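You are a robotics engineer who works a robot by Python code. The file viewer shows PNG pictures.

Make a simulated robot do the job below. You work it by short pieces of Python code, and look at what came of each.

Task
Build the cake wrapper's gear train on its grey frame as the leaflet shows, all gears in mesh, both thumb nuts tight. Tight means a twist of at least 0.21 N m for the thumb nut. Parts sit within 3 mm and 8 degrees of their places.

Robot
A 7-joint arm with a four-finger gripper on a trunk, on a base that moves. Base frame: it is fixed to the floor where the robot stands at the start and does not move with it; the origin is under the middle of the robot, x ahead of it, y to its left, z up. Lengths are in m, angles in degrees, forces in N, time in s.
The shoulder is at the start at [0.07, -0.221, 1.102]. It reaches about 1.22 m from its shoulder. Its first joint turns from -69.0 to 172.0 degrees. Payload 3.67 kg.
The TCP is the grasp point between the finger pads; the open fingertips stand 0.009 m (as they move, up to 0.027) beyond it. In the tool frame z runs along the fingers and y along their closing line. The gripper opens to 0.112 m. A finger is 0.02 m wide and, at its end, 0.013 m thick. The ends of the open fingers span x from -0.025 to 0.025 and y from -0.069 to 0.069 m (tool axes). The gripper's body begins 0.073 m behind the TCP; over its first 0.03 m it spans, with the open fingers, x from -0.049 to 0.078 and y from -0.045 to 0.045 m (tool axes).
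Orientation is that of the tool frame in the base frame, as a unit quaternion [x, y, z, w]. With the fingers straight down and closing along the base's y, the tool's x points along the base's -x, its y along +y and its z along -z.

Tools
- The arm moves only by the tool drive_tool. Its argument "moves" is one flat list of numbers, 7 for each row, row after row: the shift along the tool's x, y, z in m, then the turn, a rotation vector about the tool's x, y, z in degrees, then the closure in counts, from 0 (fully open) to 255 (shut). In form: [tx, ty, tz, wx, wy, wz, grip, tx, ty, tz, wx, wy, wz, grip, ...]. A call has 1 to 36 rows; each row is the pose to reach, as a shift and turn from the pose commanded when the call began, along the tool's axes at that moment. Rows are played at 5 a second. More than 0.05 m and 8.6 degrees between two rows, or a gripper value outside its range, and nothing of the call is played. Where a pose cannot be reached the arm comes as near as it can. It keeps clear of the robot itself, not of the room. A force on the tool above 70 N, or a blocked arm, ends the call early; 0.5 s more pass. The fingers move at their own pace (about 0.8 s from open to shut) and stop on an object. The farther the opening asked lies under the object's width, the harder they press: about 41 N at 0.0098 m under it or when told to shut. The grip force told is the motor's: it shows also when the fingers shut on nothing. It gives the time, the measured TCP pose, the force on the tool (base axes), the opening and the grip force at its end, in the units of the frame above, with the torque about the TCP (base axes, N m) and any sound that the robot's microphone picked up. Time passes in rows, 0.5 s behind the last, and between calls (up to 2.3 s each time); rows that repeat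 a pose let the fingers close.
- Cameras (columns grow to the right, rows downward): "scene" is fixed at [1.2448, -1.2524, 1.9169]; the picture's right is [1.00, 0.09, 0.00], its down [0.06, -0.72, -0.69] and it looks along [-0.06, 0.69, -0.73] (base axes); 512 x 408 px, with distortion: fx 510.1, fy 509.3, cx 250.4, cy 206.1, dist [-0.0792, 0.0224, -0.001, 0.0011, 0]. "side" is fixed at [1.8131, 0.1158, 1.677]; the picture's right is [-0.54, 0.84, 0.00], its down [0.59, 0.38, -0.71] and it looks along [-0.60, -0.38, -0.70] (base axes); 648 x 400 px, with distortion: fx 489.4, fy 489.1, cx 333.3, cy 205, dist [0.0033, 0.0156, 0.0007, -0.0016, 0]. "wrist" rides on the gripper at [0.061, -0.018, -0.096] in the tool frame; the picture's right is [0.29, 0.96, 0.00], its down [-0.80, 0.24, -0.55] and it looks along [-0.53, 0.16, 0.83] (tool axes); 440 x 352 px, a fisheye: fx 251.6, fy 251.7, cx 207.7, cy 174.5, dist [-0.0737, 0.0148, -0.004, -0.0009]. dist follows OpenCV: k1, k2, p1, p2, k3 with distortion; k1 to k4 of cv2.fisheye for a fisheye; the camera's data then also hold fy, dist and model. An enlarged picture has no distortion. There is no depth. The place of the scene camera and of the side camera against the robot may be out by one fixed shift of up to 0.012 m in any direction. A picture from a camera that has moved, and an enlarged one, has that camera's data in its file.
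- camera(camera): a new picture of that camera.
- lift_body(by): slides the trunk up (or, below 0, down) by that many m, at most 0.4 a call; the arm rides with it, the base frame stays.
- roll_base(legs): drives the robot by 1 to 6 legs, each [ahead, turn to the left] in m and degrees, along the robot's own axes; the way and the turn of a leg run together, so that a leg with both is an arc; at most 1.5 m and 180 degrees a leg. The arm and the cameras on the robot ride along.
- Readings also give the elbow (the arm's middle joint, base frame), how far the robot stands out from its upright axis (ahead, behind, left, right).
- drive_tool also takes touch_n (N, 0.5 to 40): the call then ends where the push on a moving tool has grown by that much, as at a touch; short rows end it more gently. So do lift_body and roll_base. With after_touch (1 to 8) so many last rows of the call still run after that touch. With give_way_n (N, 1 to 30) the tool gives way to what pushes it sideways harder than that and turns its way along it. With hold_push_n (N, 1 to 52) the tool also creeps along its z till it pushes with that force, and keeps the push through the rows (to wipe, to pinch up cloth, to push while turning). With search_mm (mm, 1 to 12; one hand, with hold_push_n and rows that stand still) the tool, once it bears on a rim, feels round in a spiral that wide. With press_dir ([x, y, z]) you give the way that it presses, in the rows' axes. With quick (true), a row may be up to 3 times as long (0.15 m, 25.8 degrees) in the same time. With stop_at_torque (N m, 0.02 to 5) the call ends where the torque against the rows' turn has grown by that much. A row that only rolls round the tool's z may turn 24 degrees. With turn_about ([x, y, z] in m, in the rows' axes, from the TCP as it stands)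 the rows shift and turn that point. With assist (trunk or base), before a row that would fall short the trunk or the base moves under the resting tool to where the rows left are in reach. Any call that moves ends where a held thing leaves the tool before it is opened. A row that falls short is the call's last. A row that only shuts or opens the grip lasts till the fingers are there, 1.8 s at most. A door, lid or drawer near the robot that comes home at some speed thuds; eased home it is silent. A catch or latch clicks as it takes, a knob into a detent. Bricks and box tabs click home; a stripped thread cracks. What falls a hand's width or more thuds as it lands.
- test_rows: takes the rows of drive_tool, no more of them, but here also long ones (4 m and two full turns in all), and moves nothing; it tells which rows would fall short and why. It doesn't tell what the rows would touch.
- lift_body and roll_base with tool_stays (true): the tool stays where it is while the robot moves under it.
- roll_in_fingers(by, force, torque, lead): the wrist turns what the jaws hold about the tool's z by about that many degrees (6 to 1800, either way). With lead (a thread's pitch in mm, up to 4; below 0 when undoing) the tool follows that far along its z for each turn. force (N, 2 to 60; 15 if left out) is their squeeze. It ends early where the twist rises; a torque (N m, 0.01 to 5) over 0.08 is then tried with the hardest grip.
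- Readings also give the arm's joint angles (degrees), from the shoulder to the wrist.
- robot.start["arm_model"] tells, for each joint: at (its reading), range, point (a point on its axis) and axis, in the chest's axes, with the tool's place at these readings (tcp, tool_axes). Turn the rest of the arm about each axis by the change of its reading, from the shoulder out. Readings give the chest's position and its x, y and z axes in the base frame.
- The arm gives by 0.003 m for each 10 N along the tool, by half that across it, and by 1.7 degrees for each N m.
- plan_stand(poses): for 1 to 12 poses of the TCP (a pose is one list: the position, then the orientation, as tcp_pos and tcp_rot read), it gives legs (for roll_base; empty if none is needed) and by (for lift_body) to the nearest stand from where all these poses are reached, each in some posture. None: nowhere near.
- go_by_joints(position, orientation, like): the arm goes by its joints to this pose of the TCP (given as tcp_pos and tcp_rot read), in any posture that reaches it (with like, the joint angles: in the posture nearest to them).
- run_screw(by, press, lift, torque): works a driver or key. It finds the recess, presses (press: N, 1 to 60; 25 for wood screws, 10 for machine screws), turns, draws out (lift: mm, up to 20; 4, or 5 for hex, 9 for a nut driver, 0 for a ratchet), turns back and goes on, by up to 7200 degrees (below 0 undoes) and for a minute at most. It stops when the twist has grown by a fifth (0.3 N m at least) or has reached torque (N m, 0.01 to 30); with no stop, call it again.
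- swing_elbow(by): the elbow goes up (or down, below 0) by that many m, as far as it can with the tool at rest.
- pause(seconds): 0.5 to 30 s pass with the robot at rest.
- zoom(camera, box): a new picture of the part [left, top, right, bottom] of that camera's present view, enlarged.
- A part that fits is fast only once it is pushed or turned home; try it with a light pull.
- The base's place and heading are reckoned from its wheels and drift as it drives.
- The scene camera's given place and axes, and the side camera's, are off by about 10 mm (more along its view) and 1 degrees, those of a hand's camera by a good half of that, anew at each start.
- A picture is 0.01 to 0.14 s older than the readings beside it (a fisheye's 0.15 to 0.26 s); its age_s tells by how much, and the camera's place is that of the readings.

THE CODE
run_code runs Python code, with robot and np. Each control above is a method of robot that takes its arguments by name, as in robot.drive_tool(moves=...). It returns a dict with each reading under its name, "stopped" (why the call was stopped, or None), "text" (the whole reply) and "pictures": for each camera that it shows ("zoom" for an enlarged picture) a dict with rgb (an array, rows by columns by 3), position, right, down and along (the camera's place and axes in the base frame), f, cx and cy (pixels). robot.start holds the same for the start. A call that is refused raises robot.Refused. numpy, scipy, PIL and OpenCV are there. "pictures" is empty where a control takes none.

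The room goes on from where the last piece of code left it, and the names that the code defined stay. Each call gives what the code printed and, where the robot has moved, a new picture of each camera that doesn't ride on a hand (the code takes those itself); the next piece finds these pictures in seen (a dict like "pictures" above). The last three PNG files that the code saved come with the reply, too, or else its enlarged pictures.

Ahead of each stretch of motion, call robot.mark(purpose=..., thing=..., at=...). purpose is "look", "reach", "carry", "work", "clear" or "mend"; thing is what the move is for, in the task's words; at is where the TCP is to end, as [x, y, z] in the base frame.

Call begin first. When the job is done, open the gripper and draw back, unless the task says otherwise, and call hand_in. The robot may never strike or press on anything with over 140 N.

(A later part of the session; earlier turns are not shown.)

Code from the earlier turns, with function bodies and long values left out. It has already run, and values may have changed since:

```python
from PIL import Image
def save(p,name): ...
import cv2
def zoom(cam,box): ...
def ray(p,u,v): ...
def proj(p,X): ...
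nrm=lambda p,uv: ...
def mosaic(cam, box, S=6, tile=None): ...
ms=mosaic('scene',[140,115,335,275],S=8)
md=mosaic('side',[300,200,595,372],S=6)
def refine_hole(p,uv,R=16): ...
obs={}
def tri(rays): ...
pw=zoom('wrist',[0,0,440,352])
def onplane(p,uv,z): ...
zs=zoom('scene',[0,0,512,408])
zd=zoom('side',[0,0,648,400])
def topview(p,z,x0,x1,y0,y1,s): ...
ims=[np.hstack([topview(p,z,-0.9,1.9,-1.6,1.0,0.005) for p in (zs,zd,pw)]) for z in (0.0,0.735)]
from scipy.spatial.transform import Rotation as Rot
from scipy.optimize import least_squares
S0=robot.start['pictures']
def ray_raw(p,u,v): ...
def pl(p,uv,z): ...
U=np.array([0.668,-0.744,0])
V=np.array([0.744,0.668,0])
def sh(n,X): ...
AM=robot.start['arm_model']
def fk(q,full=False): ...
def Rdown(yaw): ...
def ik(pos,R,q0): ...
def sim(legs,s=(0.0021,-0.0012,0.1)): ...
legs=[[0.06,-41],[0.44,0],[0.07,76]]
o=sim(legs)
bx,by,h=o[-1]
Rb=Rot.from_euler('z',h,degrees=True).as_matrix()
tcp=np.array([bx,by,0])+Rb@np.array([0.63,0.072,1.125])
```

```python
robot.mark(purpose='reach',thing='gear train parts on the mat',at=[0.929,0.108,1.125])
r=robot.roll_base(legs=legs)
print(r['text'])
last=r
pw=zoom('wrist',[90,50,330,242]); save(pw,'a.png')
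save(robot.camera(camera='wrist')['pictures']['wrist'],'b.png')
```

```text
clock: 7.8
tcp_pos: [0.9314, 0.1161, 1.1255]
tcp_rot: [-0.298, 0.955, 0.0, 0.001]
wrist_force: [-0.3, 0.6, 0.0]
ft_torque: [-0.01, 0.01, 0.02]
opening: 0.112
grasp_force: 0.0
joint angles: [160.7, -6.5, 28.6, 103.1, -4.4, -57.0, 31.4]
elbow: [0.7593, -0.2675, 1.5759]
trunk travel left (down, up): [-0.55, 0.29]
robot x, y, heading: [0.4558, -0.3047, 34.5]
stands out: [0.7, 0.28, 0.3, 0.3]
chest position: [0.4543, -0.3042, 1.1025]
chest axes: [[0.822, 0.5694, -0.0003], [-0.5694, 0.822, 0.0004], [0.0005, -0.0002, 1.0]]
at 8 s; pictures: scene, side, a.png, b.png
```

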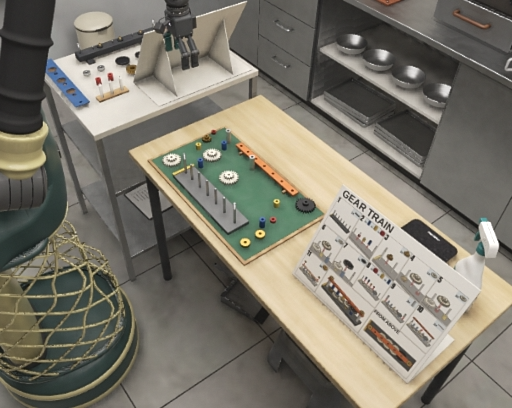

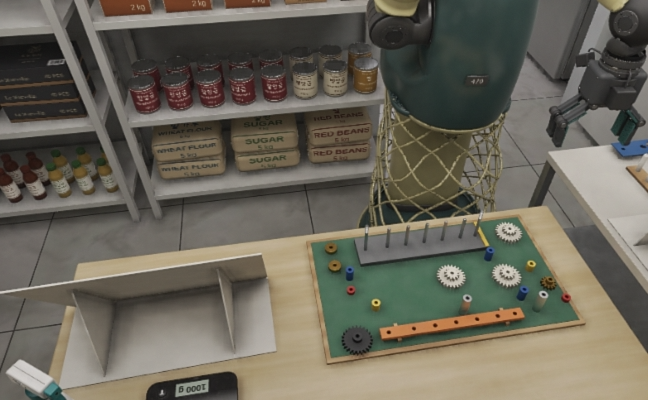

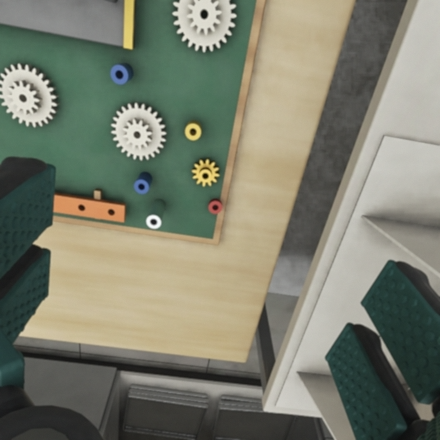

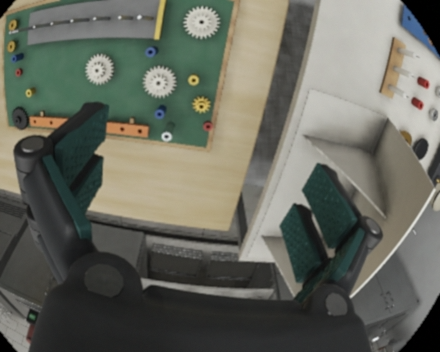

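```python
SZ={'scene':(512,408),'side':(648,400),'wrist':(440,352)}
def proj_raw(p,X):
    X=np.asarray(X,float)-p['position']
    c=np.array([[X@p['right'],X@p['down'],X@p['along']]])
    K=np.array([[p['f'],0,p['cx']],[0,p.get('fy',p['f']),p['cy']],[0,0,1]])
    if p.get('model')=='fisheye': return cv2.fisheye.projectPoints(c[None],np.zeros(3),np.zeros(3),K,np.array(p['dist']))[0][0,0]
    return cv2.projectPoints(c,np.zeros(3),np.zeros(3),K,np.array(p['dist']))[0][0,0]
def cam(c): return robot.camera(camera=c)['pictures'][c]
w0=cam('wrist')
print({k:v for k,v in w0.items() if k!='rgb'})
for box in ([0,0,110,88],[130,0,240,88],[130,60,203,119]):
    p=zoom('wrist',box);print({k:v for k,v in p.items() if k!='rgb'},p['rgb'].shape)
def wmosaic(box,S=5,step=(80,70),tile=(110,100)):
    full=cam('wrist');l,t,r_,b=box
    edge=[(x,y) for x in np.linspace(l,r_,9) for y in np.linspace(t,b,9)]
    nn=np.array([[d@full['right']/(d@full['along']),d@full['down']/(d@full['along'])] for d in [ray_raw(full,*e) for e in edge]])
    f=full['f']*S;lo=nn.min(0);hi=nn.max(0)
    out=dict(position=full['position'],right=full['right'],down=full['down'],along=full['along'],f=f,cx=-lo[0]*f,cy=-lo[1]*f)
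    W,H=((hi-lo)*f).astype(int)
    acc=np.zeros((H,W,3),np.float32);wt=np.zeros((H,W,1),np.float32)
    for x in np.linspace(l,max(l,r_-tile[0]),int(np.ceil(max(r_-l-tile[0],0)/step[0]))+1):
        for y in np.linspace(t,max(t,b-tile[1]),int(np.ceil(max(b-t-tile[1],0)/step[1]))+1):
            p=zoom('wrist',[x,y,min(x+tile[0],440),min(y+tile[1],352)])
            Kp=np.array([[p['f'],0,p['cx']],[0,p['f'],p['cy']],[0,0,1]]);Ko=np.array([[f,0,out['cx']],[0,f,out['cy']],[0,0,1]])
            M=Kp@np.stack([p['right'],p['down'],p['along']])@np.linalg.inv(np.stack([out['right'],out['down'],out['along']]))@np.linalg.inv(Ko)
            im=cv2.warpPerspective(p['rgb'].astype(np.float32),M,(W,H),flags=cv2.INTER_CUBIC|cv2.WARP_INVERSE_MAP)
            m=np.zeros(p['rgb'].shape[:2],np.float32);m[4:-4,4:-4]=1
            m=cv2.warpPerspective(m,M,(W,H),flags=cv2.INTER_LINEAR|cv2.WARP_INVERSE_MAP)[...,None]
            acc+=im*m;wt+=m
    out['rgb']=np.clip(acc/np.maximum(wt,1e-3),0,255).astype(np.uint8)
    return out
mw0=wmosaic([0,0,250,160],S=3.5);save(mw0,'a.png');print(mw0['rgb'].shape)
gs0=mosaic('scene',[140,0,226,75],S=8);save(gs0,'b.png')
gd0=mosaic('side',[535,20,648,160],S=6);save(gd0,'c.png')
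```

```text
{'position': array([0.8937, 0.065 , 1.2215]), 'right': array([-0.7822,  0.6231,  0.0005]), 'down': array([0.5186, 0.6507, 0.5547]), 'along': array([ 0.3453,  0.4342, -0.8321]), 'f': 251.6, 'cx': 207.7, 'cy': 174.5, 'fy': 251.7, 'dist': array([-0.0737,  0.0148, -0.004 , -0.0009]), 'model': 'fisheye', 'age_s': 0.244}
{'position': array([0.8937, 0.065 , 1.2215]), 'right': array([-0.7822,  0.6231,  0.0005]), 'down': array([0.5186, 0.6507, 0.5547]), 'along': array([ 0.3453,  0.4342, -0.8321]), 'f': 250.4, 'cx': 536.8, 'cy': 536.8, 'age_s': 0.244} (440, 440, 3)
{'position': array([0.8937, 0.065 , 1.2215]), 'right': array([-0.7822,  0.6231,  0.0005]), 'down': array([0.5186, 0.6507, 0.5547]), 'along': array([ 0.3453,  0.4342, -0.8321]), 'f': 764.6, 'cx': 314.7, 'cy': 712.1, 'age_s': 0.244} (440, 440, 3)
{'position': array([0.8937, 0.065 , 1.2215]), 'right': array([-0.7822,  0.6231,  0.0005]), 'down': array([0.5186, 0.6507, 0.5547]), 'along': array([ 0.3453,  0.4342, -0.8321]), 'f': 1314.2, 'cx': 464.9, 'cy': 710.1, 'age_s': 0.244} (440, 440, 3)
(1334, 1839, 3)
at 8 s; pictures: a.png, b.png, c.png
```

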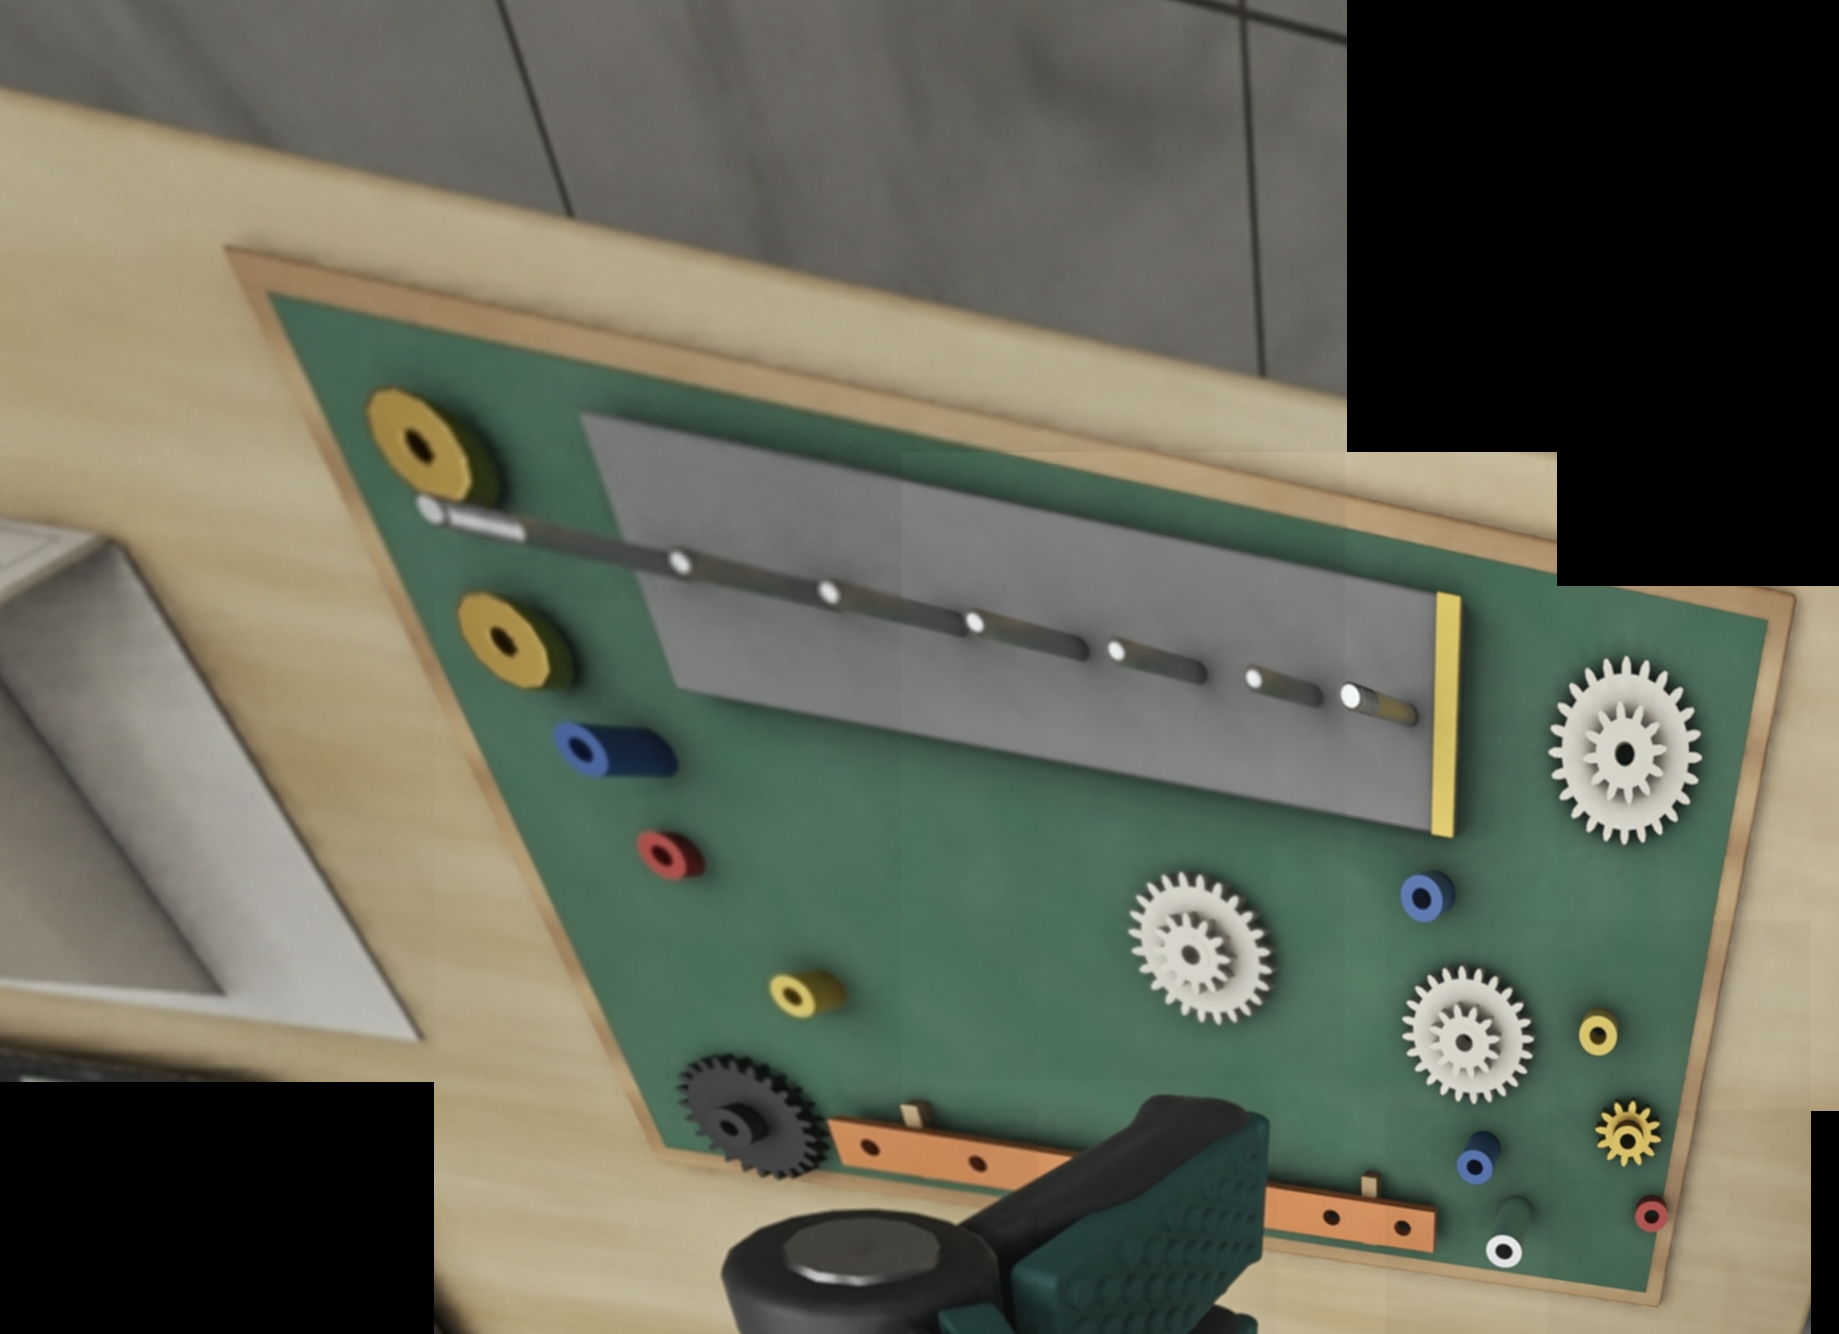

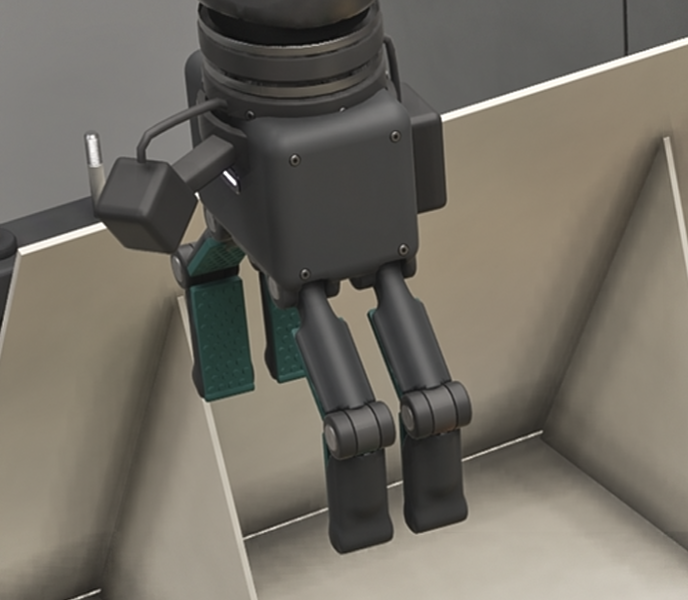

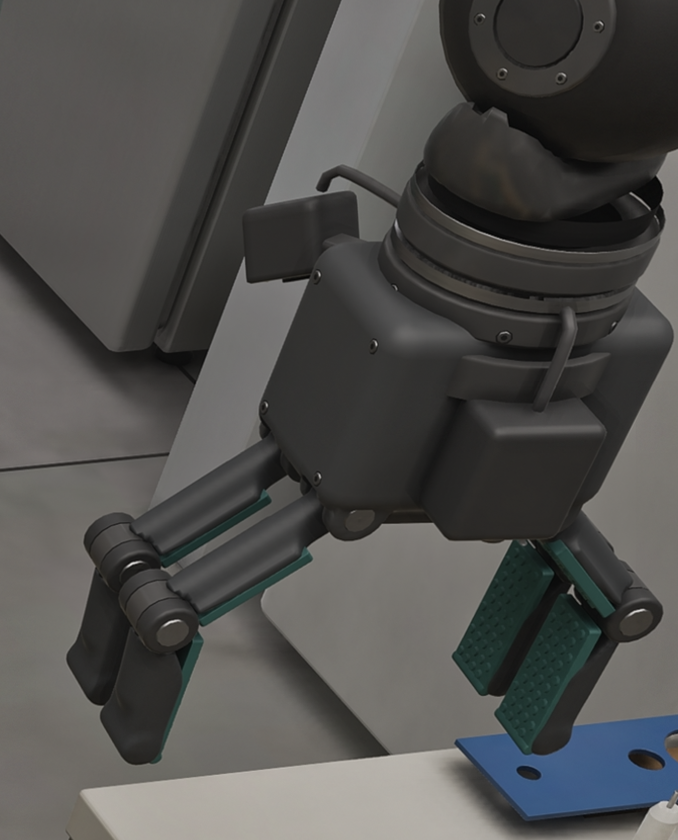

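```python
from scipy.ndimage import map_coordinates, gaussian_filter1d
def sample(p,X,gray='max'):
    uv=proj(p,X);rgb=p['rgb']
    if gray=='rgb': return np.stack([map_coordinates(rgb[...,c].astype(np.float32),[uv[...,1],uv[...,0]],order=1,mode='nearest') for c in range(3)],-1)
    g=rgb.max(2).astype(np.float32)
    return map_coordinates(g,[uv[...,1],uv[...,0]],order=1,mode='nearest')
def fit_circle(p,X,r,pol=1,dr=0.0012,ang=None,it=3,fixr=False,ax=None,color=False):
    # pol=1: brighter outside
    X=np.array(X,float);ang=np.radians(np.arange(0,360,6) if ang is None else ang)
    e1,e2=(np.array([1.,0,0]),np.array([0,1.,0])) if ax is None else ax
    D=np.outer(np.cos(ang),e1)+np.outer(np.sin(ang),e2)
    for k in range(it):
        rs=np.linspace(r-dr,r+dr,49)
        if color:
            g=gaussian_filter1d(sample(p,X+D[:,None]*rs[None,:,None],'rgb'),2.5,axis=1,order=1,mode='nearest');g=np.linalg.norm(g,axis=2)
        else:
            g=pol*gaussian_filter1d(sample(p,X+D[:,None]*rs[None,:,None]),2.5,axis=1,order=1,mode='nearest')
        w=np.clip(g-0.6*g.max(1,keepdims=True),0,None)+1e-9
        i=g.argmax(1); w*=np.abs(np.arange(49)[None]-i[:,None])<10
        rr=(w*rs).sum(1)/w.sum(1)
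        A=np.c_[np.cos(ang),np.sin(ang),np.ones(len(ang))]
        if fixr: A=A[:,:2]
        s=least_squares(lambda c:(A@c-(rr-r)*1000),np.zeros(A.shape[1]),loss='cauchy',f_scale=0.1)
        X=X+(s.x[0]*e1+s.x[1]*e2)/1000
        if not fixr: r=r+s.x[2]/1000
    return X,r,np.median(np.abs(s.fun))
def nrmz(p,uv): return np.array([(uv[0]-p['cx'])/p['f'],(uv[1]-p['cy'])/p['f']])
P0={n:tri([(ms['position'],ray(ms,*a)),(md['position'],ray(md,*b))])[0] for n,(a,b) in obs.items()}
wf=dict(nutB=(419,447),nutA=(504,641),blueC=(581,748),redB=(662,855),yelB=(792,996),black=(729,1127),h6=(870,1147),h5=(977,1163),h1=(1331,1217),h0=(1402,1227),postA=(1504,1251),redA=(1651,1216),blueA=(1474,1166),pinion=(1627,1141),yelA=(1598,1035),wB=(1464,1042),wC=(1191,954),blueB=(1421,898),wA=(1624,753),p0=(1350,695),p1=(1253,678),p2=(1116,650),p3=(974,622),p4=(829,592),p5=(680,562),p6=(430,509),m0=(1767,620),m1=(1646,1291),m3=(267,291),f2=(678,686),f3=(580,412))
OBS=[] # cam, posekey, name, normalized xy, sigma
ispin=lambda n:n[0]=='p' and n[1].isdigit()
def addobs(cn,key,p,n,uv):
    if n[0] in 'mf' or n in('b0','b1','b2','b3'):
        OBS.append((cn,key,n,nrmz(p,uv),1.5/p['f']));return
    X=onplane(p,uv,P0[n][2])
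    if ispin(n) and cn!='wrist':
        OBS.append((cn,key,n,nrmz(p,uv),1.2/p['f']));return
    Xc,rr,e=fit_circle(p,X,0.0028 if ispin(n) else 0.0043,pol=-1 if ispin(n) else 1)
    print(cn,n,round(rr*2000,2),round(e,2),np.round(proj(p,Xc)-uv,1),end=' | ')
    OBS.append((cn,key,n,nrmz(p,proj(p,Xc)),(0.3 if cn!='wrist' else 0.4)/p['f']))
for n,(a,b) in obs.items():
    addobs('scene',None,ms,n,a);addobs('side',None,md,n,b)
for n,a in wf.items(): addobs('wrist','k0',mw0,n,np.array(a,float))
```

```text
scene redA 8.38 0.04 [-0.  0.] | side redA 8.63 0.02 [-0. -0.] | scene pinion 8.32 0.06 [0.1 0.1] | side pinion 8.58 0.02 [0. 0.] | scene postA 8.85 0.06 [-0.1 -0.1] | side postA 9.18 0.03 [-0.  -0.2] | scene blueA 8.4 0.05 [-0.1  0. ] | side blueA 8.64 0.02 [ 0.1 -0.1] | scene yelA 8.28 0.06 [ 0. -0.] | side yelA 8.55 0.02 [-0.1 -0. ] | scene wA 8.37 0.04 [-0.  0.] | side wA 8.54 0.03 [ 0.1 -0. ] | scene wB 8.27 0.04 [-0.  -0.1] | side wB 8.53 0.02 [ 0.1 -0. ] | scene wC 8.23 0.04 [-0.  0.] | side wC 8.52 0.02 [-0.  -0.1] | scene blueB 8.42 0.03 [-0.1  0. ] | side blueB 8.58 0.03 [ 0.1 -0. ] | scene postB 8.91 0.04 [-0.  -0.1] | side postB 9.21 0.02 [-0.  0.] | scene yelB 8.26 0.04 [ 0. -0.] | side yelB 8.56 0.02 [-0.1 -0.1] | scene black 8.37 0.03 [-0. -0.] | side black 8.67 0.01 [-0. -0.] | scene blueC 8.38 0.03 [-0.2  0. ] | side blueC 8.57 0.02 [-0. -0.] | scene redB 8.35 0.03 [-0.1  0. ] | side redB 8.6 0.02 [ 0. -0.] | scene nutA 9.23 0.06 [-0.1  0.1] | side nutA 8.98 0.04 [-0.1 -0.1] | scene nutB 9.25 0.1 [-0.1  0.1] | side nutB 8.91 0.05 [ 0.  -0.2] | scene h0 9.32 0.04 [-0.1 -0.2] | side h0 9.55 0.02 [ 0.  -0.2] | scene h1 9.27 0.05 [-0.2 -0.1] | side h1 9.55 0.02 [ 0.  -0.2] | scene h2 9.11 0.05 [-0.  -0.1] | side h2 9.55 0.02 [ 0.1 -0.1] | scene h3 9.27 0.04 [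 0. -0.] | side h3 9.55 0.02 [ 0.2 -0.3] | scene h4 9.27 0.04 [-0.1 -0. ] | side h4 9.56 0.01 [ 0.  -0.2] | scene h5 9.18 0.04 [-0.  -0.1] | side h5 9.54 0.02 [ 0.  -0.4] | scene h6 9.26 0.03 [-0.  -0.1] | side h6 9.56 0.01 [ 0.2 -1.3] | wrist nutB 8.05 0.2 [-0.3 -0.8] | wrist nutA 8.49 0.17 [-0.8  0. ] | wrist blueC 8.09 0.09 [-0.4  1.4] | wrist redB 7.86 0.07 [-0.4  0.4] | wrist yelB 7.85 0.1 [0.  0.3] | wrist black 7.99 0.16 [-0.2  0.7] | wrist h6 8.71 0.11 [-0.5  0.1] | wrist h5 8.5 0.12 [0.4 0.6] | wrist h1 9.08 0.06 [-0.   0.2] | wrist h0 9.14 0.05 [0.1 0.8] | wrist postA 8.8 0.03 [-0.5  0.1] | wrist redA 8.26 0.04 [0.2 0.3] | wrist blueA 8.28 0.03 [0.3 0.9] | wrist pinion 8.22 0.03 [0.3 0.1] | wrist yelA 8.26 0.02 [-0.5  0.5] | wrist wB 8.23 0.03 [-0.4  0.5] | wrist wC 8.17 0.04 [-0.7  0.7] | wrist blueB 8.29 0.02 [0.2 0.3] | wrist wA 8.16 0.03 [0.2 0.5] | wrist p0 6.24 0.01 [-0.1  0.6] | wrist p1 4.91 0.05 [0.4 0.5] | wrist p2 4.87 0.05 [-0.1  0.7] | wrist p3 4.93 0.07 [0.5 0.1] | wrist p4 5.31 0.14 [-0.5  0.4] | wrist p5 5.18 0.17 [-0.5  0.4] | wrist p6 6.17 0.1 [-0.6  0.4] |
at 8 s; pictures: none, as the robot has not moved
```

```python
def camR(p): 
    M=np.stack([p['right'],p['down'],p['along']],1);u_,_,vt=np.linalg.svd(M);return u_@vt
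# nominal mount from both readings
Rm=Rot.from_matrix([Rot.from_quat(robot.start['tcp_rot']).as_matrix().T@camR(S0['wrist']),Rot.from_quat(last['tcp_rot']).as_matrix().T@camR(w0)]).mean().as_matrix()
print(Rm.T)
tm=np.array([0.061,-0.018,-0.096])
def toolpose(w):
    R=camR(w)@Rm.T;return R,np.array(w['position'])-R@tm
POSE={'k0':toolpose(w0)};print(POSE['k0'],last['tcp_pos'])
def topo(p,C,ax1,ax2,half,s,mark=None):
    a=np.arange(-half[0],half[0],s);b=np.arange(-half[1],half[1],s)
    X=np.array(C)+a[None,:,None]*np.array(ax1)+b[:,None,None]*np.array(ax2)
    uv=proj(p,X).astype(np.float32)
    return cv2.remap(p['rgb'],uv[...,0],uv[...,1],cv2.INTER_CUBIC)
fw=wmosaic([5,95,130,320],S=2.2,tile=(125,125));save(fw,'a.png')
fw2=wmosaic([270,150,395,330],S=3,tile=(125,125));save(fw2,'b.png')
R,t=POSE['k0']
for a,b in [((295,160),(317,276)),((395,135),(374,346)),((305,274),(264,408)),((403,250),(318,478))]:
    X,e=tri([(gs0['position'],ray(gs0,*a)),(gd0['position'],ray(gd0,*b))]);print(R.T@(X-t),e)
```

```text
[[ 0.2886  0.9575 -0.0013]
 [-0.7977  0.2397 -0.5533]
 [-0.5295  0.1607  0.833 ]]
(array([[-0.8223, -0.5691,  0.0017],
       [-0.5691,  0.8223,  0.0008],
       [-0.0018, -0.0003, -1.    ]]), array([0.9338, 0.1146, 1.1256])) [0.9314, 0.1161, 1.1255]
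[ 0.0318 -0.0313 -0.124 ] [np.float64(0.002876337549024359), np.float64(0.0028763375490241144)]
[-0.0065 -0.0307 -0.1235] [np.float64(0.002896642374264899), np.float64(0.0028966423742651623)]
[ 0.0324 -0.0307 -0.081 ] [np.float64(0.0022289933944106494), np.float64(0.00222899339441091)]
[-0.0057 -0.0302 -0.0803] [np.float64(0.0027249262117353965), np.float64(0.0027249262117353453)]
at 8 s; pictures: a.png, b.png
```

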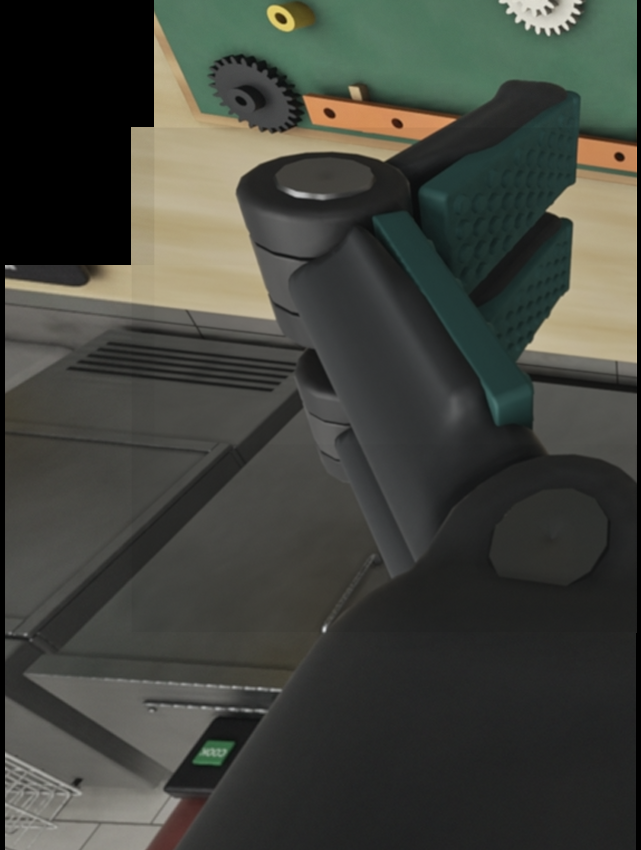

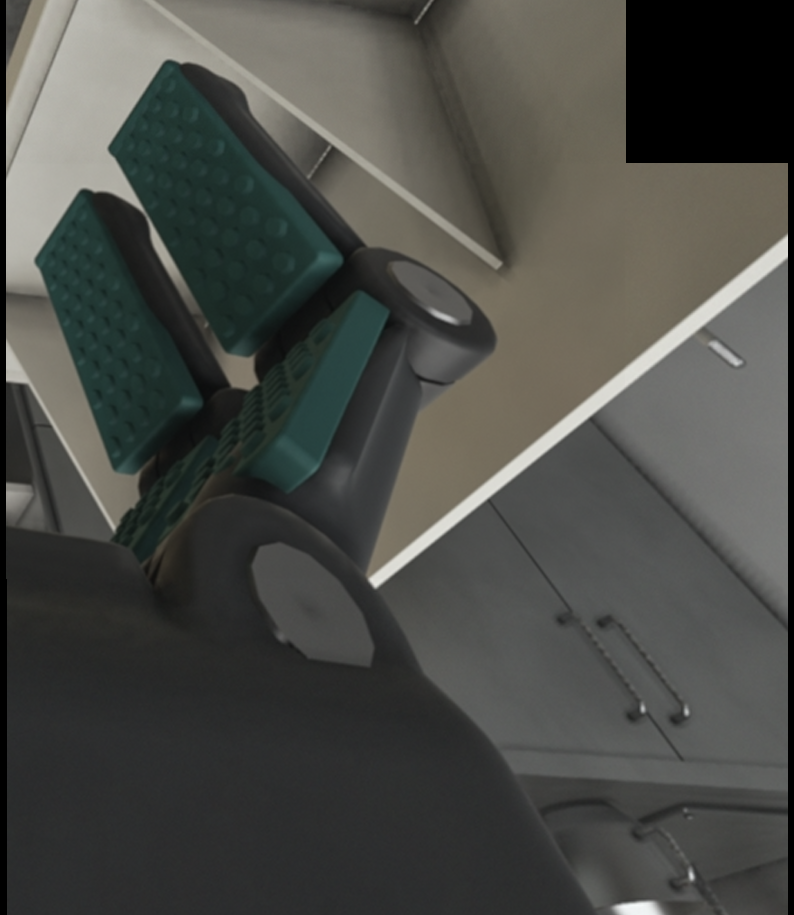

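```python
print(robot.camera(camera='wrist')['text'])
TOBS=[] # cam,key,(kind,sx,sy),nxy,sigma
def addt(cn,key,p,kind,sx,sy,uv,sg=1.0): TOBS.append((cn,key,(kind,sx,sy),nrmz(p,uv),sg/p['f']))
for k,sx,uv,sg in [('kn',1,(325,175),1.5),('bs',1,(551,537),1.5),('po',1,(579,95),3),('pi',1,(577,180),3),('pi',-1,(572,221),3),('po',-1,(570,287),3)]: addt('wrist','k0',fw,k,sx,-1,uv,sg)
for k,sx,uv,sg in [('kn',1,(430,290),2),('bs',1,(309,609),2),('po',1,(167,61),3),('pi',1,(109,148),3),('pi',-1,(82,190),3),('po',-1,(35,261),3)]: addt('wrist','k0',fw2,k,sx,1,uv,sg)
for k,sx,sy,uv,sg in [('kn',1,-1,(330,439),1.5),('s1',1,-1,(295,160),.7),('s1',-1,-1,(395,135),.7),('s2',1,-1,(305,274),.7),('s2',-1,-1,(403,250),.7),('pi',1,1,(254,391),3)]: addt('scene','k0',gs0,k,sx,sy,uv,sg)
for k,sx,sy,uv,sg in [('kn',-1,-1,(171,632),1),('kn',-1,1,(636,623),1),('bs',-1,-1,(359,520),1),('s1',1,-1,(317,276),.7),('s1',-1,-1,(374,346),.7),('s2',1,-1,(264,408),.7),('s2',-1,-1,(318,478),.7),('po',1,1,(453,657),2.5),('pi',1,1,(481,694),2.5),('pi',-1,1,(496,714),2.5),('po',-1,1,(526,754),2.5)]: addt('side','k0',gd0,k,sx,sy,uv,sg)
TP0=dict(kn=([.026,.065,-.035],[.01]*3),bs=([.026,.022,-.07],[.01]*3),po=([.025,.056,.009],[.0007,.0007,.0005]),pi=([.005,.056,.009],[.001,.0007,.0005]),s1=([.019,.03,-.124],[.01]*3),s2=([.019,.03,-.081],[.01]*3))
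NOM={c:(camR(S0[c]),np.array(S0[c]['position'])) for c in('scene','side')}
GROUPS=[['redA','redB'],['yelA','yelB'],['blueA','blueB','blueC'],['postA','postB'],['wA','wB','wC'],['nutA','nutB'],['h%d'%i for i in range(7)],['p%d'%i for i in range(1,6)],['p0','p6'],['m0','m1','m2','m3']]
from scipy.sparse import lil_matrix
def BA(verbose=True,sp=0.0004,sr=0.08):
    global CAM,MNT,PT,TP,DP
    names=sorted({o[2] for o in OBS});tn=list(TP0);keys=sorted({o[1] for o in OBS+TOBS if o[1]})
    ni={n:i for i,n in enumerate(names)};ki={k:i for i,k in enumerate(keys)}
    a=18;b=a+3*len(names);c=b+3*len(tn)
    x0=np.r_[np.zeros(18),np.concatenate([P0[n] for n in names]),np.concatenate([TP0[n][0] for n in tn]),np.zeros(6*len(keys))]
    def unpack(x):
        C={cn:(Rot.from_rotvec(x[6*i:6*i+3]).as_matrix()@NOM[cn][0],NOM[cn][1]+x[6*i+3:6*i+6]) for i,cn in enumerate(('scene','side'))}
        M=(Rot.from_rotvec(x[12:15]).as_matrix()@Rm,tm+x[15:18])
        dp=x[c:].reshape(-1,6);Rs=Rot.from_rotvec(dp[:,:3]).as_matrix()
        T={k:(Rs[i]@POSE[k][0],POSE[k][1]+dp[i,3:]) for k,i in ki.items()}
        return C,M,x[a:b].reshape(-1,3),x[b:c].reshape(-1,3),T,dp
    def res(x):
        C,M,P,Tp,T,dp=unpack(x);out=[]
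        W={k:(R@M[0],t+R@M[1]) for k,(R,t) in T.items()}
        for cn,k,n,xy,sg in OBS:
            R,t=W[k] if cn=='wrist' else C[cn];q=(P[ni[n]]-t)@R;out.append((q[:2]/q[2]-xy)/sg)
        for cn,k,(kind,sx,sy),xy,sg in TOBS:
            R,t=W[k] if cn=='wrist' else C[cn];X=T[k][0]@(Tp[tn.index(kind)]*[sx,sy,1])+T[k][1];q=(X-t)@R;out.append((q[:2]/q[2]-xy)/sg)
        out+= [x[0:3]/.03,x[3:6]/.03,x[6:9]/.03,x[9:12]/.03,x[12:15]/.01,x[15:18]/.005]
        out+=[(Tp[i]-TP0[n][0])/TP0[n][1] for i,n in enumerate(tn)]
        out+=[dp[:,:3].ravel()/np.radians(sr),dp[:,3:].ravel()/sp]
        for g in GROUPS:
            z=np.array([P[ni[n],2] for n in g if n in ni]);out.append((z-z.mean())/0.0001)
        return np.concatenate(out)
    s=least_squares(res,x0,x_scale=0.001,loss='soft_l1',f_scale=1.5)
    CAM,MNT,P,Tp,T,dp=unpack(s.x);PT={n:P[i] for n,i in ni.items()};TP=dict(zip(tn,Tp));DP={k:dp[i] for k,i in ki.items()}
    if verbose:
        print('rms',np.sqrt(np.mean(s.fun**2)),'cams',np.degrees(s.x[0:3]),s.x[3:6],np.degrees(s.x[6:9]),s.x[9:12],'mount',np.degrees(s.x[12:15]),s.x[15:18])
        for i,o in enumerate(OBS+TOBS):
            e=s.fun[2*i:2*i+2]
            if np.abs(e).max()>3: print('  out',o[:3],e)
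        print('dp',{k:(np.round(np.degrees(v[:3]),2).tolist(),np.round(v[3:]*1000,2).tolist()) for k,v in DP.items()})
    return s
s=BA()
print(TP)
for n,X in PT.items(): print(n,X)
```

```text
taken
rms 0.5531764826648383 cams [ 0.2545 -1.124  -0.0645] [-0.0046  0.0195 -0.0054] [-0.1189 -0.032   0.0611] [-0.0137 -0.0009 -0.0135] mount [ 0.122  -0.3053  0.0441] [ 0.0093 -0.0022 -0.0042]
  out ('side', 'k0', ('kn', -1, 1)) [ 6.2174 -0.5971]
dp {'k0': ([-0.06, 0.06, 0.0], [0.0, -0.0, 0.0])}
{'kn': array([ 0.0258,  0.0692, -0.039 ]), 'bs': array([ 0.0258,  0.028 , -0.0772]), 'po': array([0.0247, 0.056 , 0.009 ]), 'pi': array([0.0052, 0.056 , 0.0091]), 's1': array([ 0.0188,  0.0406, -0.1271]), 's2': array([ 0.0187,  0.0406, -0.0855])}
b0 [1.0956 0.1312 0.7813]
b1 [1.1129 0.1461 0.7817]
b2 [ 1.3164 -0.0806  0.7797]
b3 [ 1.2994 -0.0957  0.7806]
black [ 1.3401 -0.1239  0.7845]
blueA [1.0552 0.1242 0.7949]
blueB [0.9883 0.0249 0.7948]
blueC [ 1.2118 -0.2199  0.7949]
f2 [ 1.1716 -0.2151  0.7757]
f3 [ 1.1141 -0.2667  0.7762]
h0 [1.1153 0.1261 0.7816]
h1 [1.1406 0.098  0.7816]
h2 [1.1709 0.0644 0.7816]
h3 [1.2012 0.0309 0.7816]
h4 [ 1.2314 -0.0027  0.7816]
h5 [ 1.2617 -0.0363  0.7816]
h6 [ 1.297  -0.0754  0.7816]
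m0 [0.8159 0.0414 0.7635]
m1 [1.0425 0.2462 0.7635]
m2 [ 1.3993 -0.1489  0.7635]
m3 [ 1.1721 -0.354   0.7635]
nutA [ 1.2084 -0.2619  0.7784]
nutB [ 1.1681 -0.2983  0.7784]
p0 [ 0.9482 -0.0248  0.8613]
p1 [ 0.9736 -0.0528  0.8418]
p2 [ 1.0039 -0.0864  0.8418]
p3 [ 1.0341 -0.1199  0.8418]
p4 [ 1.0645 -0.1537  0.8418]
p5 [ 1.0948 -0.1872  0.8418]
p6 [ 1.1299 -0.2262  0.8613]
pinion [0.9887 0.1646 0.7846]
postA [1.066  0.1614 0.8175]
postB [1.1597 0.0317 0.8174]
redA [1.0074 0.2076 0.7742]
redB [ 1.2432 -0.1972  0.7742]
wA [0.8878 0.0399 0.7844]
wB [1.0195 0.0788 0.7844]
wC [ 1.0895 -0.0258  0.7844]
yelA [0.9673 0.1163 0.7845]
yelB [ 1.2501 -0.1312  0.7845]
at 8 s; pictures: none, as the robot has not moved
```

```python
def fixcam(p,cn,T=None):
    q=dict(p)
    if cn=='wrist':
        R,t=T if T is not None else toolpose(p);Rc,tc=R@MNT[0],t+R@MNT[1]
    else: Rc,tc=CAM[cn]
    q.update(position=tc,right=Rc[:,0],down=Rc[:,1],along=Rc[:,2]);return q
def setuv():
    global U,V,YAW
    P=np.array([PT['p%d'%i] for i in range(7)]);d=np.linalg.svd((P-P.mean(0))[:,:2])[2][0];d*=np.sign(d[0])
    U=np.r_[d,0];V=np.array([-d[1],d[0],0]);YAW=np.degrees(np.arctan2(-d[1],-d[0]))
setuv();print(U,YAW)
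cd=fixcam(md,'side');cs=fixcam(ms,'scene')
for n,r0 in dict(redA=.009,redB=.009,yelA=.009,yelB=.009,blueB=.009,postB=.009,pinion=.009,black=.011,nutA=.014).items():
    print(n,[np.round(fit_circle(c,PT[n],r0,color=True,dr=.0015)[1]*2000,1) for c in (cd,cs)],end='; ')
print()
for n in PT:
    print(n,np.round([(PT[n]-PT['p0'])@U*1000,(PT[n]-PT['p0'])@V*1000,(PT[n][2]-PT['m0'][2])*1000],1),end='; ')
tiles=[]
for n in('pinion','wA','wB','wC','black'):
    tiles.append(np.vstack([topo(c,PT[n]-[0,0,dz],U,-V,(.036,.036),.0002) for c,dz in((cd,0),(cd,.011))]))
Image.fromarray(np.hstack(tiles)).save('a.png')
C=PT['m0']*.5+PT['m2']*.5
Image.fromarray(topo(cd,C+[0,0,.018],U,-V,(.29,.17),.0004)).save('b.png')
```

```text
[ 0.6698 -0.7425  0.    ] 132.05425804314754
redA [np.float64(17.7), np.float64(17.6)]; redB [np.float64(17.8), np.float64(17.9)]; yelA [np.float64(17.8), np.float64(17.9)]; yelB [np.float64(17.8), np.float64(17.9)]; blueB [np.float64(17.8), np.float64(17.8)]; postB [np.float64(17.8), np.float64(17.9)]; pinion [np.float64(15.7), np.float64(15.7)]; black [np.float64(19.7), np.float64(19.7)]; nutA [np.float64(28.5), np.float64(28.1)]; 
b0 [-17.  213.9  17.8]; b1 [-16.5 236.8  18.2]; b2 [288.1 236.1  16.2]; b3 [287.9 213.3  17.1]; black [336.1 224.6  21. ]; blueA [-38.9 179.2  31.4]; blueB [-10.   63.1  31.3]; blueC [321.4  65.1  31.4]; f2 [291.   38.4  12.2]; f3 [290.8 -38.9  12.8]; h0 [ -0.1 225.1  18.2]; h1 [ 37.8 225.1  18.2]; h2 [ 83.  225.2  18.1]; h3 [128.2 225.1  18.1]; h4 [173.3 225.1  18.1]; h5 [218.5 225.1  18.1]; h6 [271.2 225.1  18.2]; m0 [-137.8  -53.9    0. ]; m1 [-138.   251.5   -0. ]; m2 [394.4 251.8  -0. ]; m3 [394.5 -54.3  -0. ]; nutA [350.3  34.4  14.9]; nutB [350.4 -19.9  14.9]; p0 [ 0.   0.  97.8]; p1 [37.9  0.1 78.3]; p2 [83.1  0.1 78.3]; p3 [128.2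   0.1  78.3]; p4 [173.6   0.   78.3]; p5 [218.8   0.1  78.3]; p6 [271.3   0.   97.9]; pinion [-113.5  156.9   21.1]; postA [-59.2 212.2  54. ]; postB [ 99.8 194.9  54. ]; redA [-132.8  199.6   10.7]; redB [325.7 103.5  10.7]; wA [-88.4  -1.4  20.9]; wB [-29.1 122.4  21. ]; wC [ 95.5 104.3  21. ]; yelA [-91.9 108.7  21. ]; yelB [281.3 152.9  21.1];
at 8 s; pictures: a.png, b.png
```

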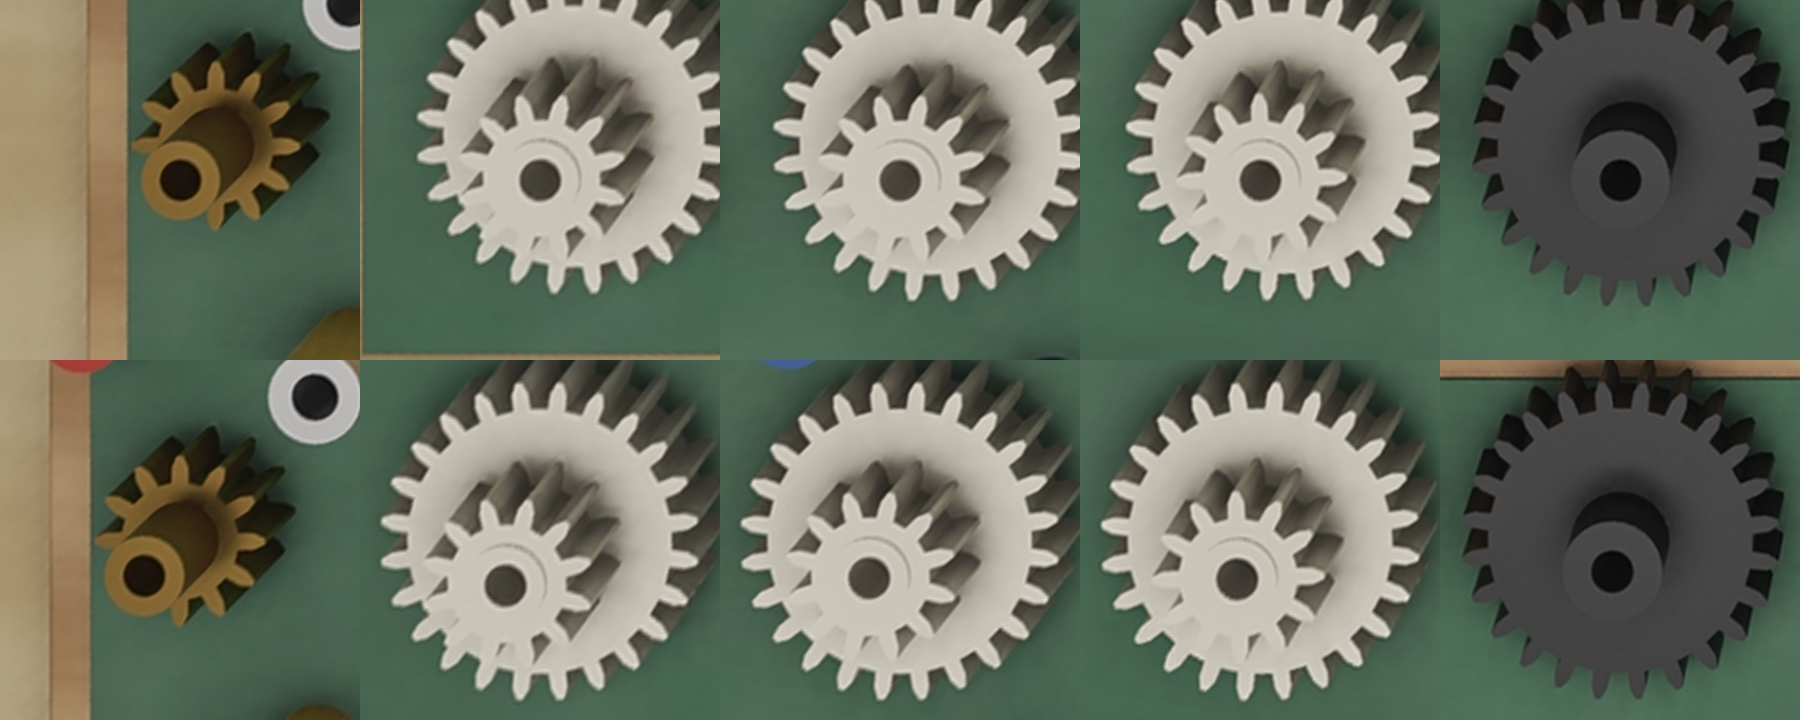

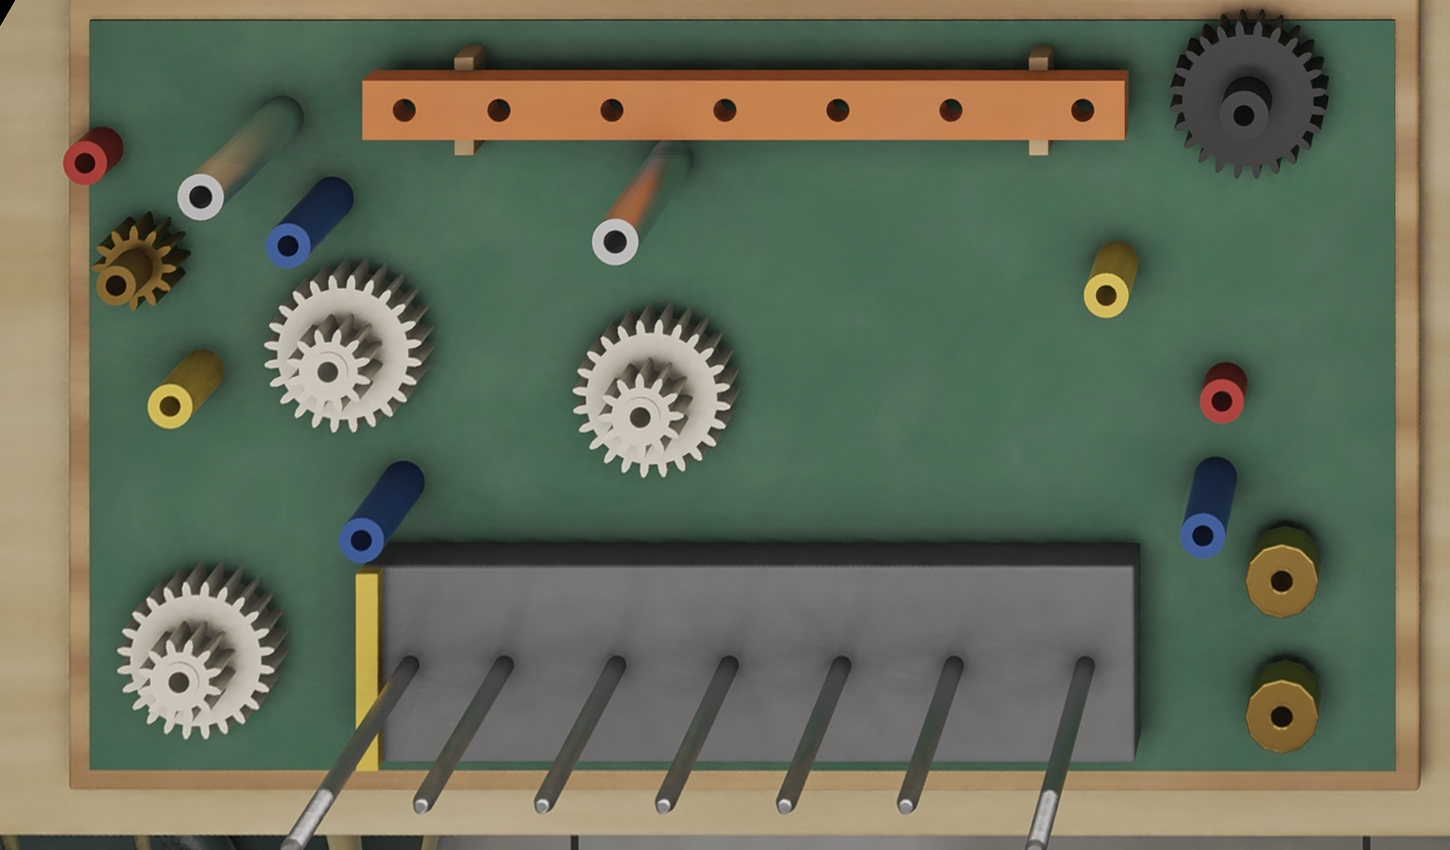

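```python
from scipy.spatial.transform import Slerp
def here():
    return toolpose(cam('wrist'))
def tipz(w): return -0.0772+np.sqrt(0.0562**2-(w/2+0.0132-0.028)**2)+0.048
def cnt(w): return float(np.clip(255*(1-w/0.112),0,255))
GRIP=0.
def plan(wps,T=None,acc=0.45,g0=None):
    # wps: dicts p, R (or yaw), g, v (speed on the way to it), r (corner radius)
    R0,t0=T if T is not None else here()
    P=[t0];Rs=[R0];G=[GRIP if g0 is None else g0];Vm=[];Rr=[0]
    for w in wps:
        P.append(np.array(w['p'],float));Rs.append(w['R'] if 'R' in w else Rdown(w['yaw']) if 'yaw' in w else Rs[-1]);G.append(w.get('g',G[-1]));Vm.append(w.get('v',0.22));Rr.append(w.get('r',0.03))
    n=len(wps);L=[max(np.linalg.norm(P[i+1]-P[i]),1e-6) for i in range(n)]
    ss=np.linspace(0,n,400*n+1)
    def lin(s):
        i=min(int(s),n-1);return P[i]+(P[i+1]-P[i])*(s-i)
    pts=np.array([lin(s) for s in ss])
    for i in range(1,n):
        a=min(Rr[i]/L[i-1],1.0 if i==1 else .5);b=min(Rr[i]/L[i],1.0 if i==n-1 else .5)
        if a<=0: continue
        m=(ss>=i-a)&(ss<=i+b);s=ss[m];tau=np.where(s<i,.5*(s-(i-a))/a,.5+.5*(s-i)/b)[:,None]
        pts[m]=(1-tau)**2*lin(i-a)+2*tau*(1-tau)*P[i]+tau**2*lin(i+b)
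    rots=Slerp(np.arange(n+1),Rot.from_matrix(Rs))(ss);gs=np.interp(ss,np.arange(n+1),G)
    ds=np.maximum(np.linalg.norm(np.diff(pts,axis=0),axis=1),np.degrees((rots[:-1].inv()*rots[1:]).magnitude())/40*0.22)+1e-9
    v=np.array([Vm[min(int(s-1e-9),n-1)] for s in ss]);v[0]=v[-1]=0.01
    for i in range(1,len(v)): v[i]=min(v[i],np.sqrt(v[i-1]**2+2*acc*ds[i-1]))
    for i in range(len(v)-2,-1,-1): v[i]=min(v[i],np.sqrt(v[i+1]**2+2*acc*.6*ds[i]))
    tt=np.r_[0,np.cumsum(2*ds/(v[1:]+v[:-1]))];N=int(np.ceil(tt[-1]/.2))
    rows=[]
    for k in range(1,N+1):
        j=np.interp(tt[-1]*k/N,tt,np.arange(len(tt)));j0=min(int(j),len(tt)-2);f=j-j0
        p=pts[j0]*(1-f)+pts[j0+1]*f;Rk=rots[int(round(j))].as_matrix()
        rows.append(np.r_[R0.T@(p-t0),np.degrees(Rot.from_matrix(R0.T@Rk).as_rotvec()),round(gs[int(round(j))])])
    return np.array(rows)
LOG=[]
def play(rows,show=True,**kw):
    global GRIP,last
    r=robot.drive_tool(moves=[float(x) for x in np.asarray(rows).ravel()],**kw);GRIP=float(rows[-1][6]);last=r
    R,t=here();LOG.append((r,R,t))
    if show:
        print('t',r['clock'],'rows',len(rows),'stop',r['stopped'],'pos',t,'rd',r['tcp_pos'],'yaw %.2f'%np.degrees(np.arctan2(R[1,0],R[0,0])),'tilt',np.round(np.degrees(R[:2,2]),2),'F',r['wrist_force'],'M',r['ft_torque'],'open',r['opening'],r['grasp_force'],'q',r['joint angles'])
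        extra=[l for l in r['text'].split('\n') if not l.split(':')[0] in('clock','tcp_pos','tcp_rot','wrist_force','ft_torque','opening','grasp_force','joint angles','elbow','trunk travel left (down, up)','robot x, y, heading','stands out','chest position','chest axes')]
        if extra: print('  ',extra)
    return r
def go(wps,**kw): return play(plan(wps),**kw)
def uvz(u,v,z): return np.r_[(PT['p0']+U*u+V*v)[:2],z]
tgt=uvz(0.13,0.075,0.985)
rows=plan([dict(p=tgt,yaw=160,g=cnt(0.06))])
print(len(rows),robot.test_rows(moves=rows.ravel().tolist())['text'])
robot.mark(purpose='reach',thing='blue spacer',at=tgt.tolist())
play(rows);print(tgt)
save(cam('wrist'),'a.png')
```

```text
10 every row is in reach
t 10.8 rows 10 stop None pos [ 1.0892 -0.0716  0.9831] rd [1.0889, -0.0714, 0.9839] yaw 160.02 tilt [-0.02 -0.11] F [0.4, 0.2, -0.1] M [0.02, -0.01, 0.02] open 0.0604 0.1 q [154.8, -5.3, 2.4, 115.5, 5.9, -39.2, 54.5]
   ["joints allow a turn about the tool's z of: [40.0, -290.0]"]
[ 1.0909 -0.0711  0.985 ]
at 11 s; pictures: scene, side, a.png
```

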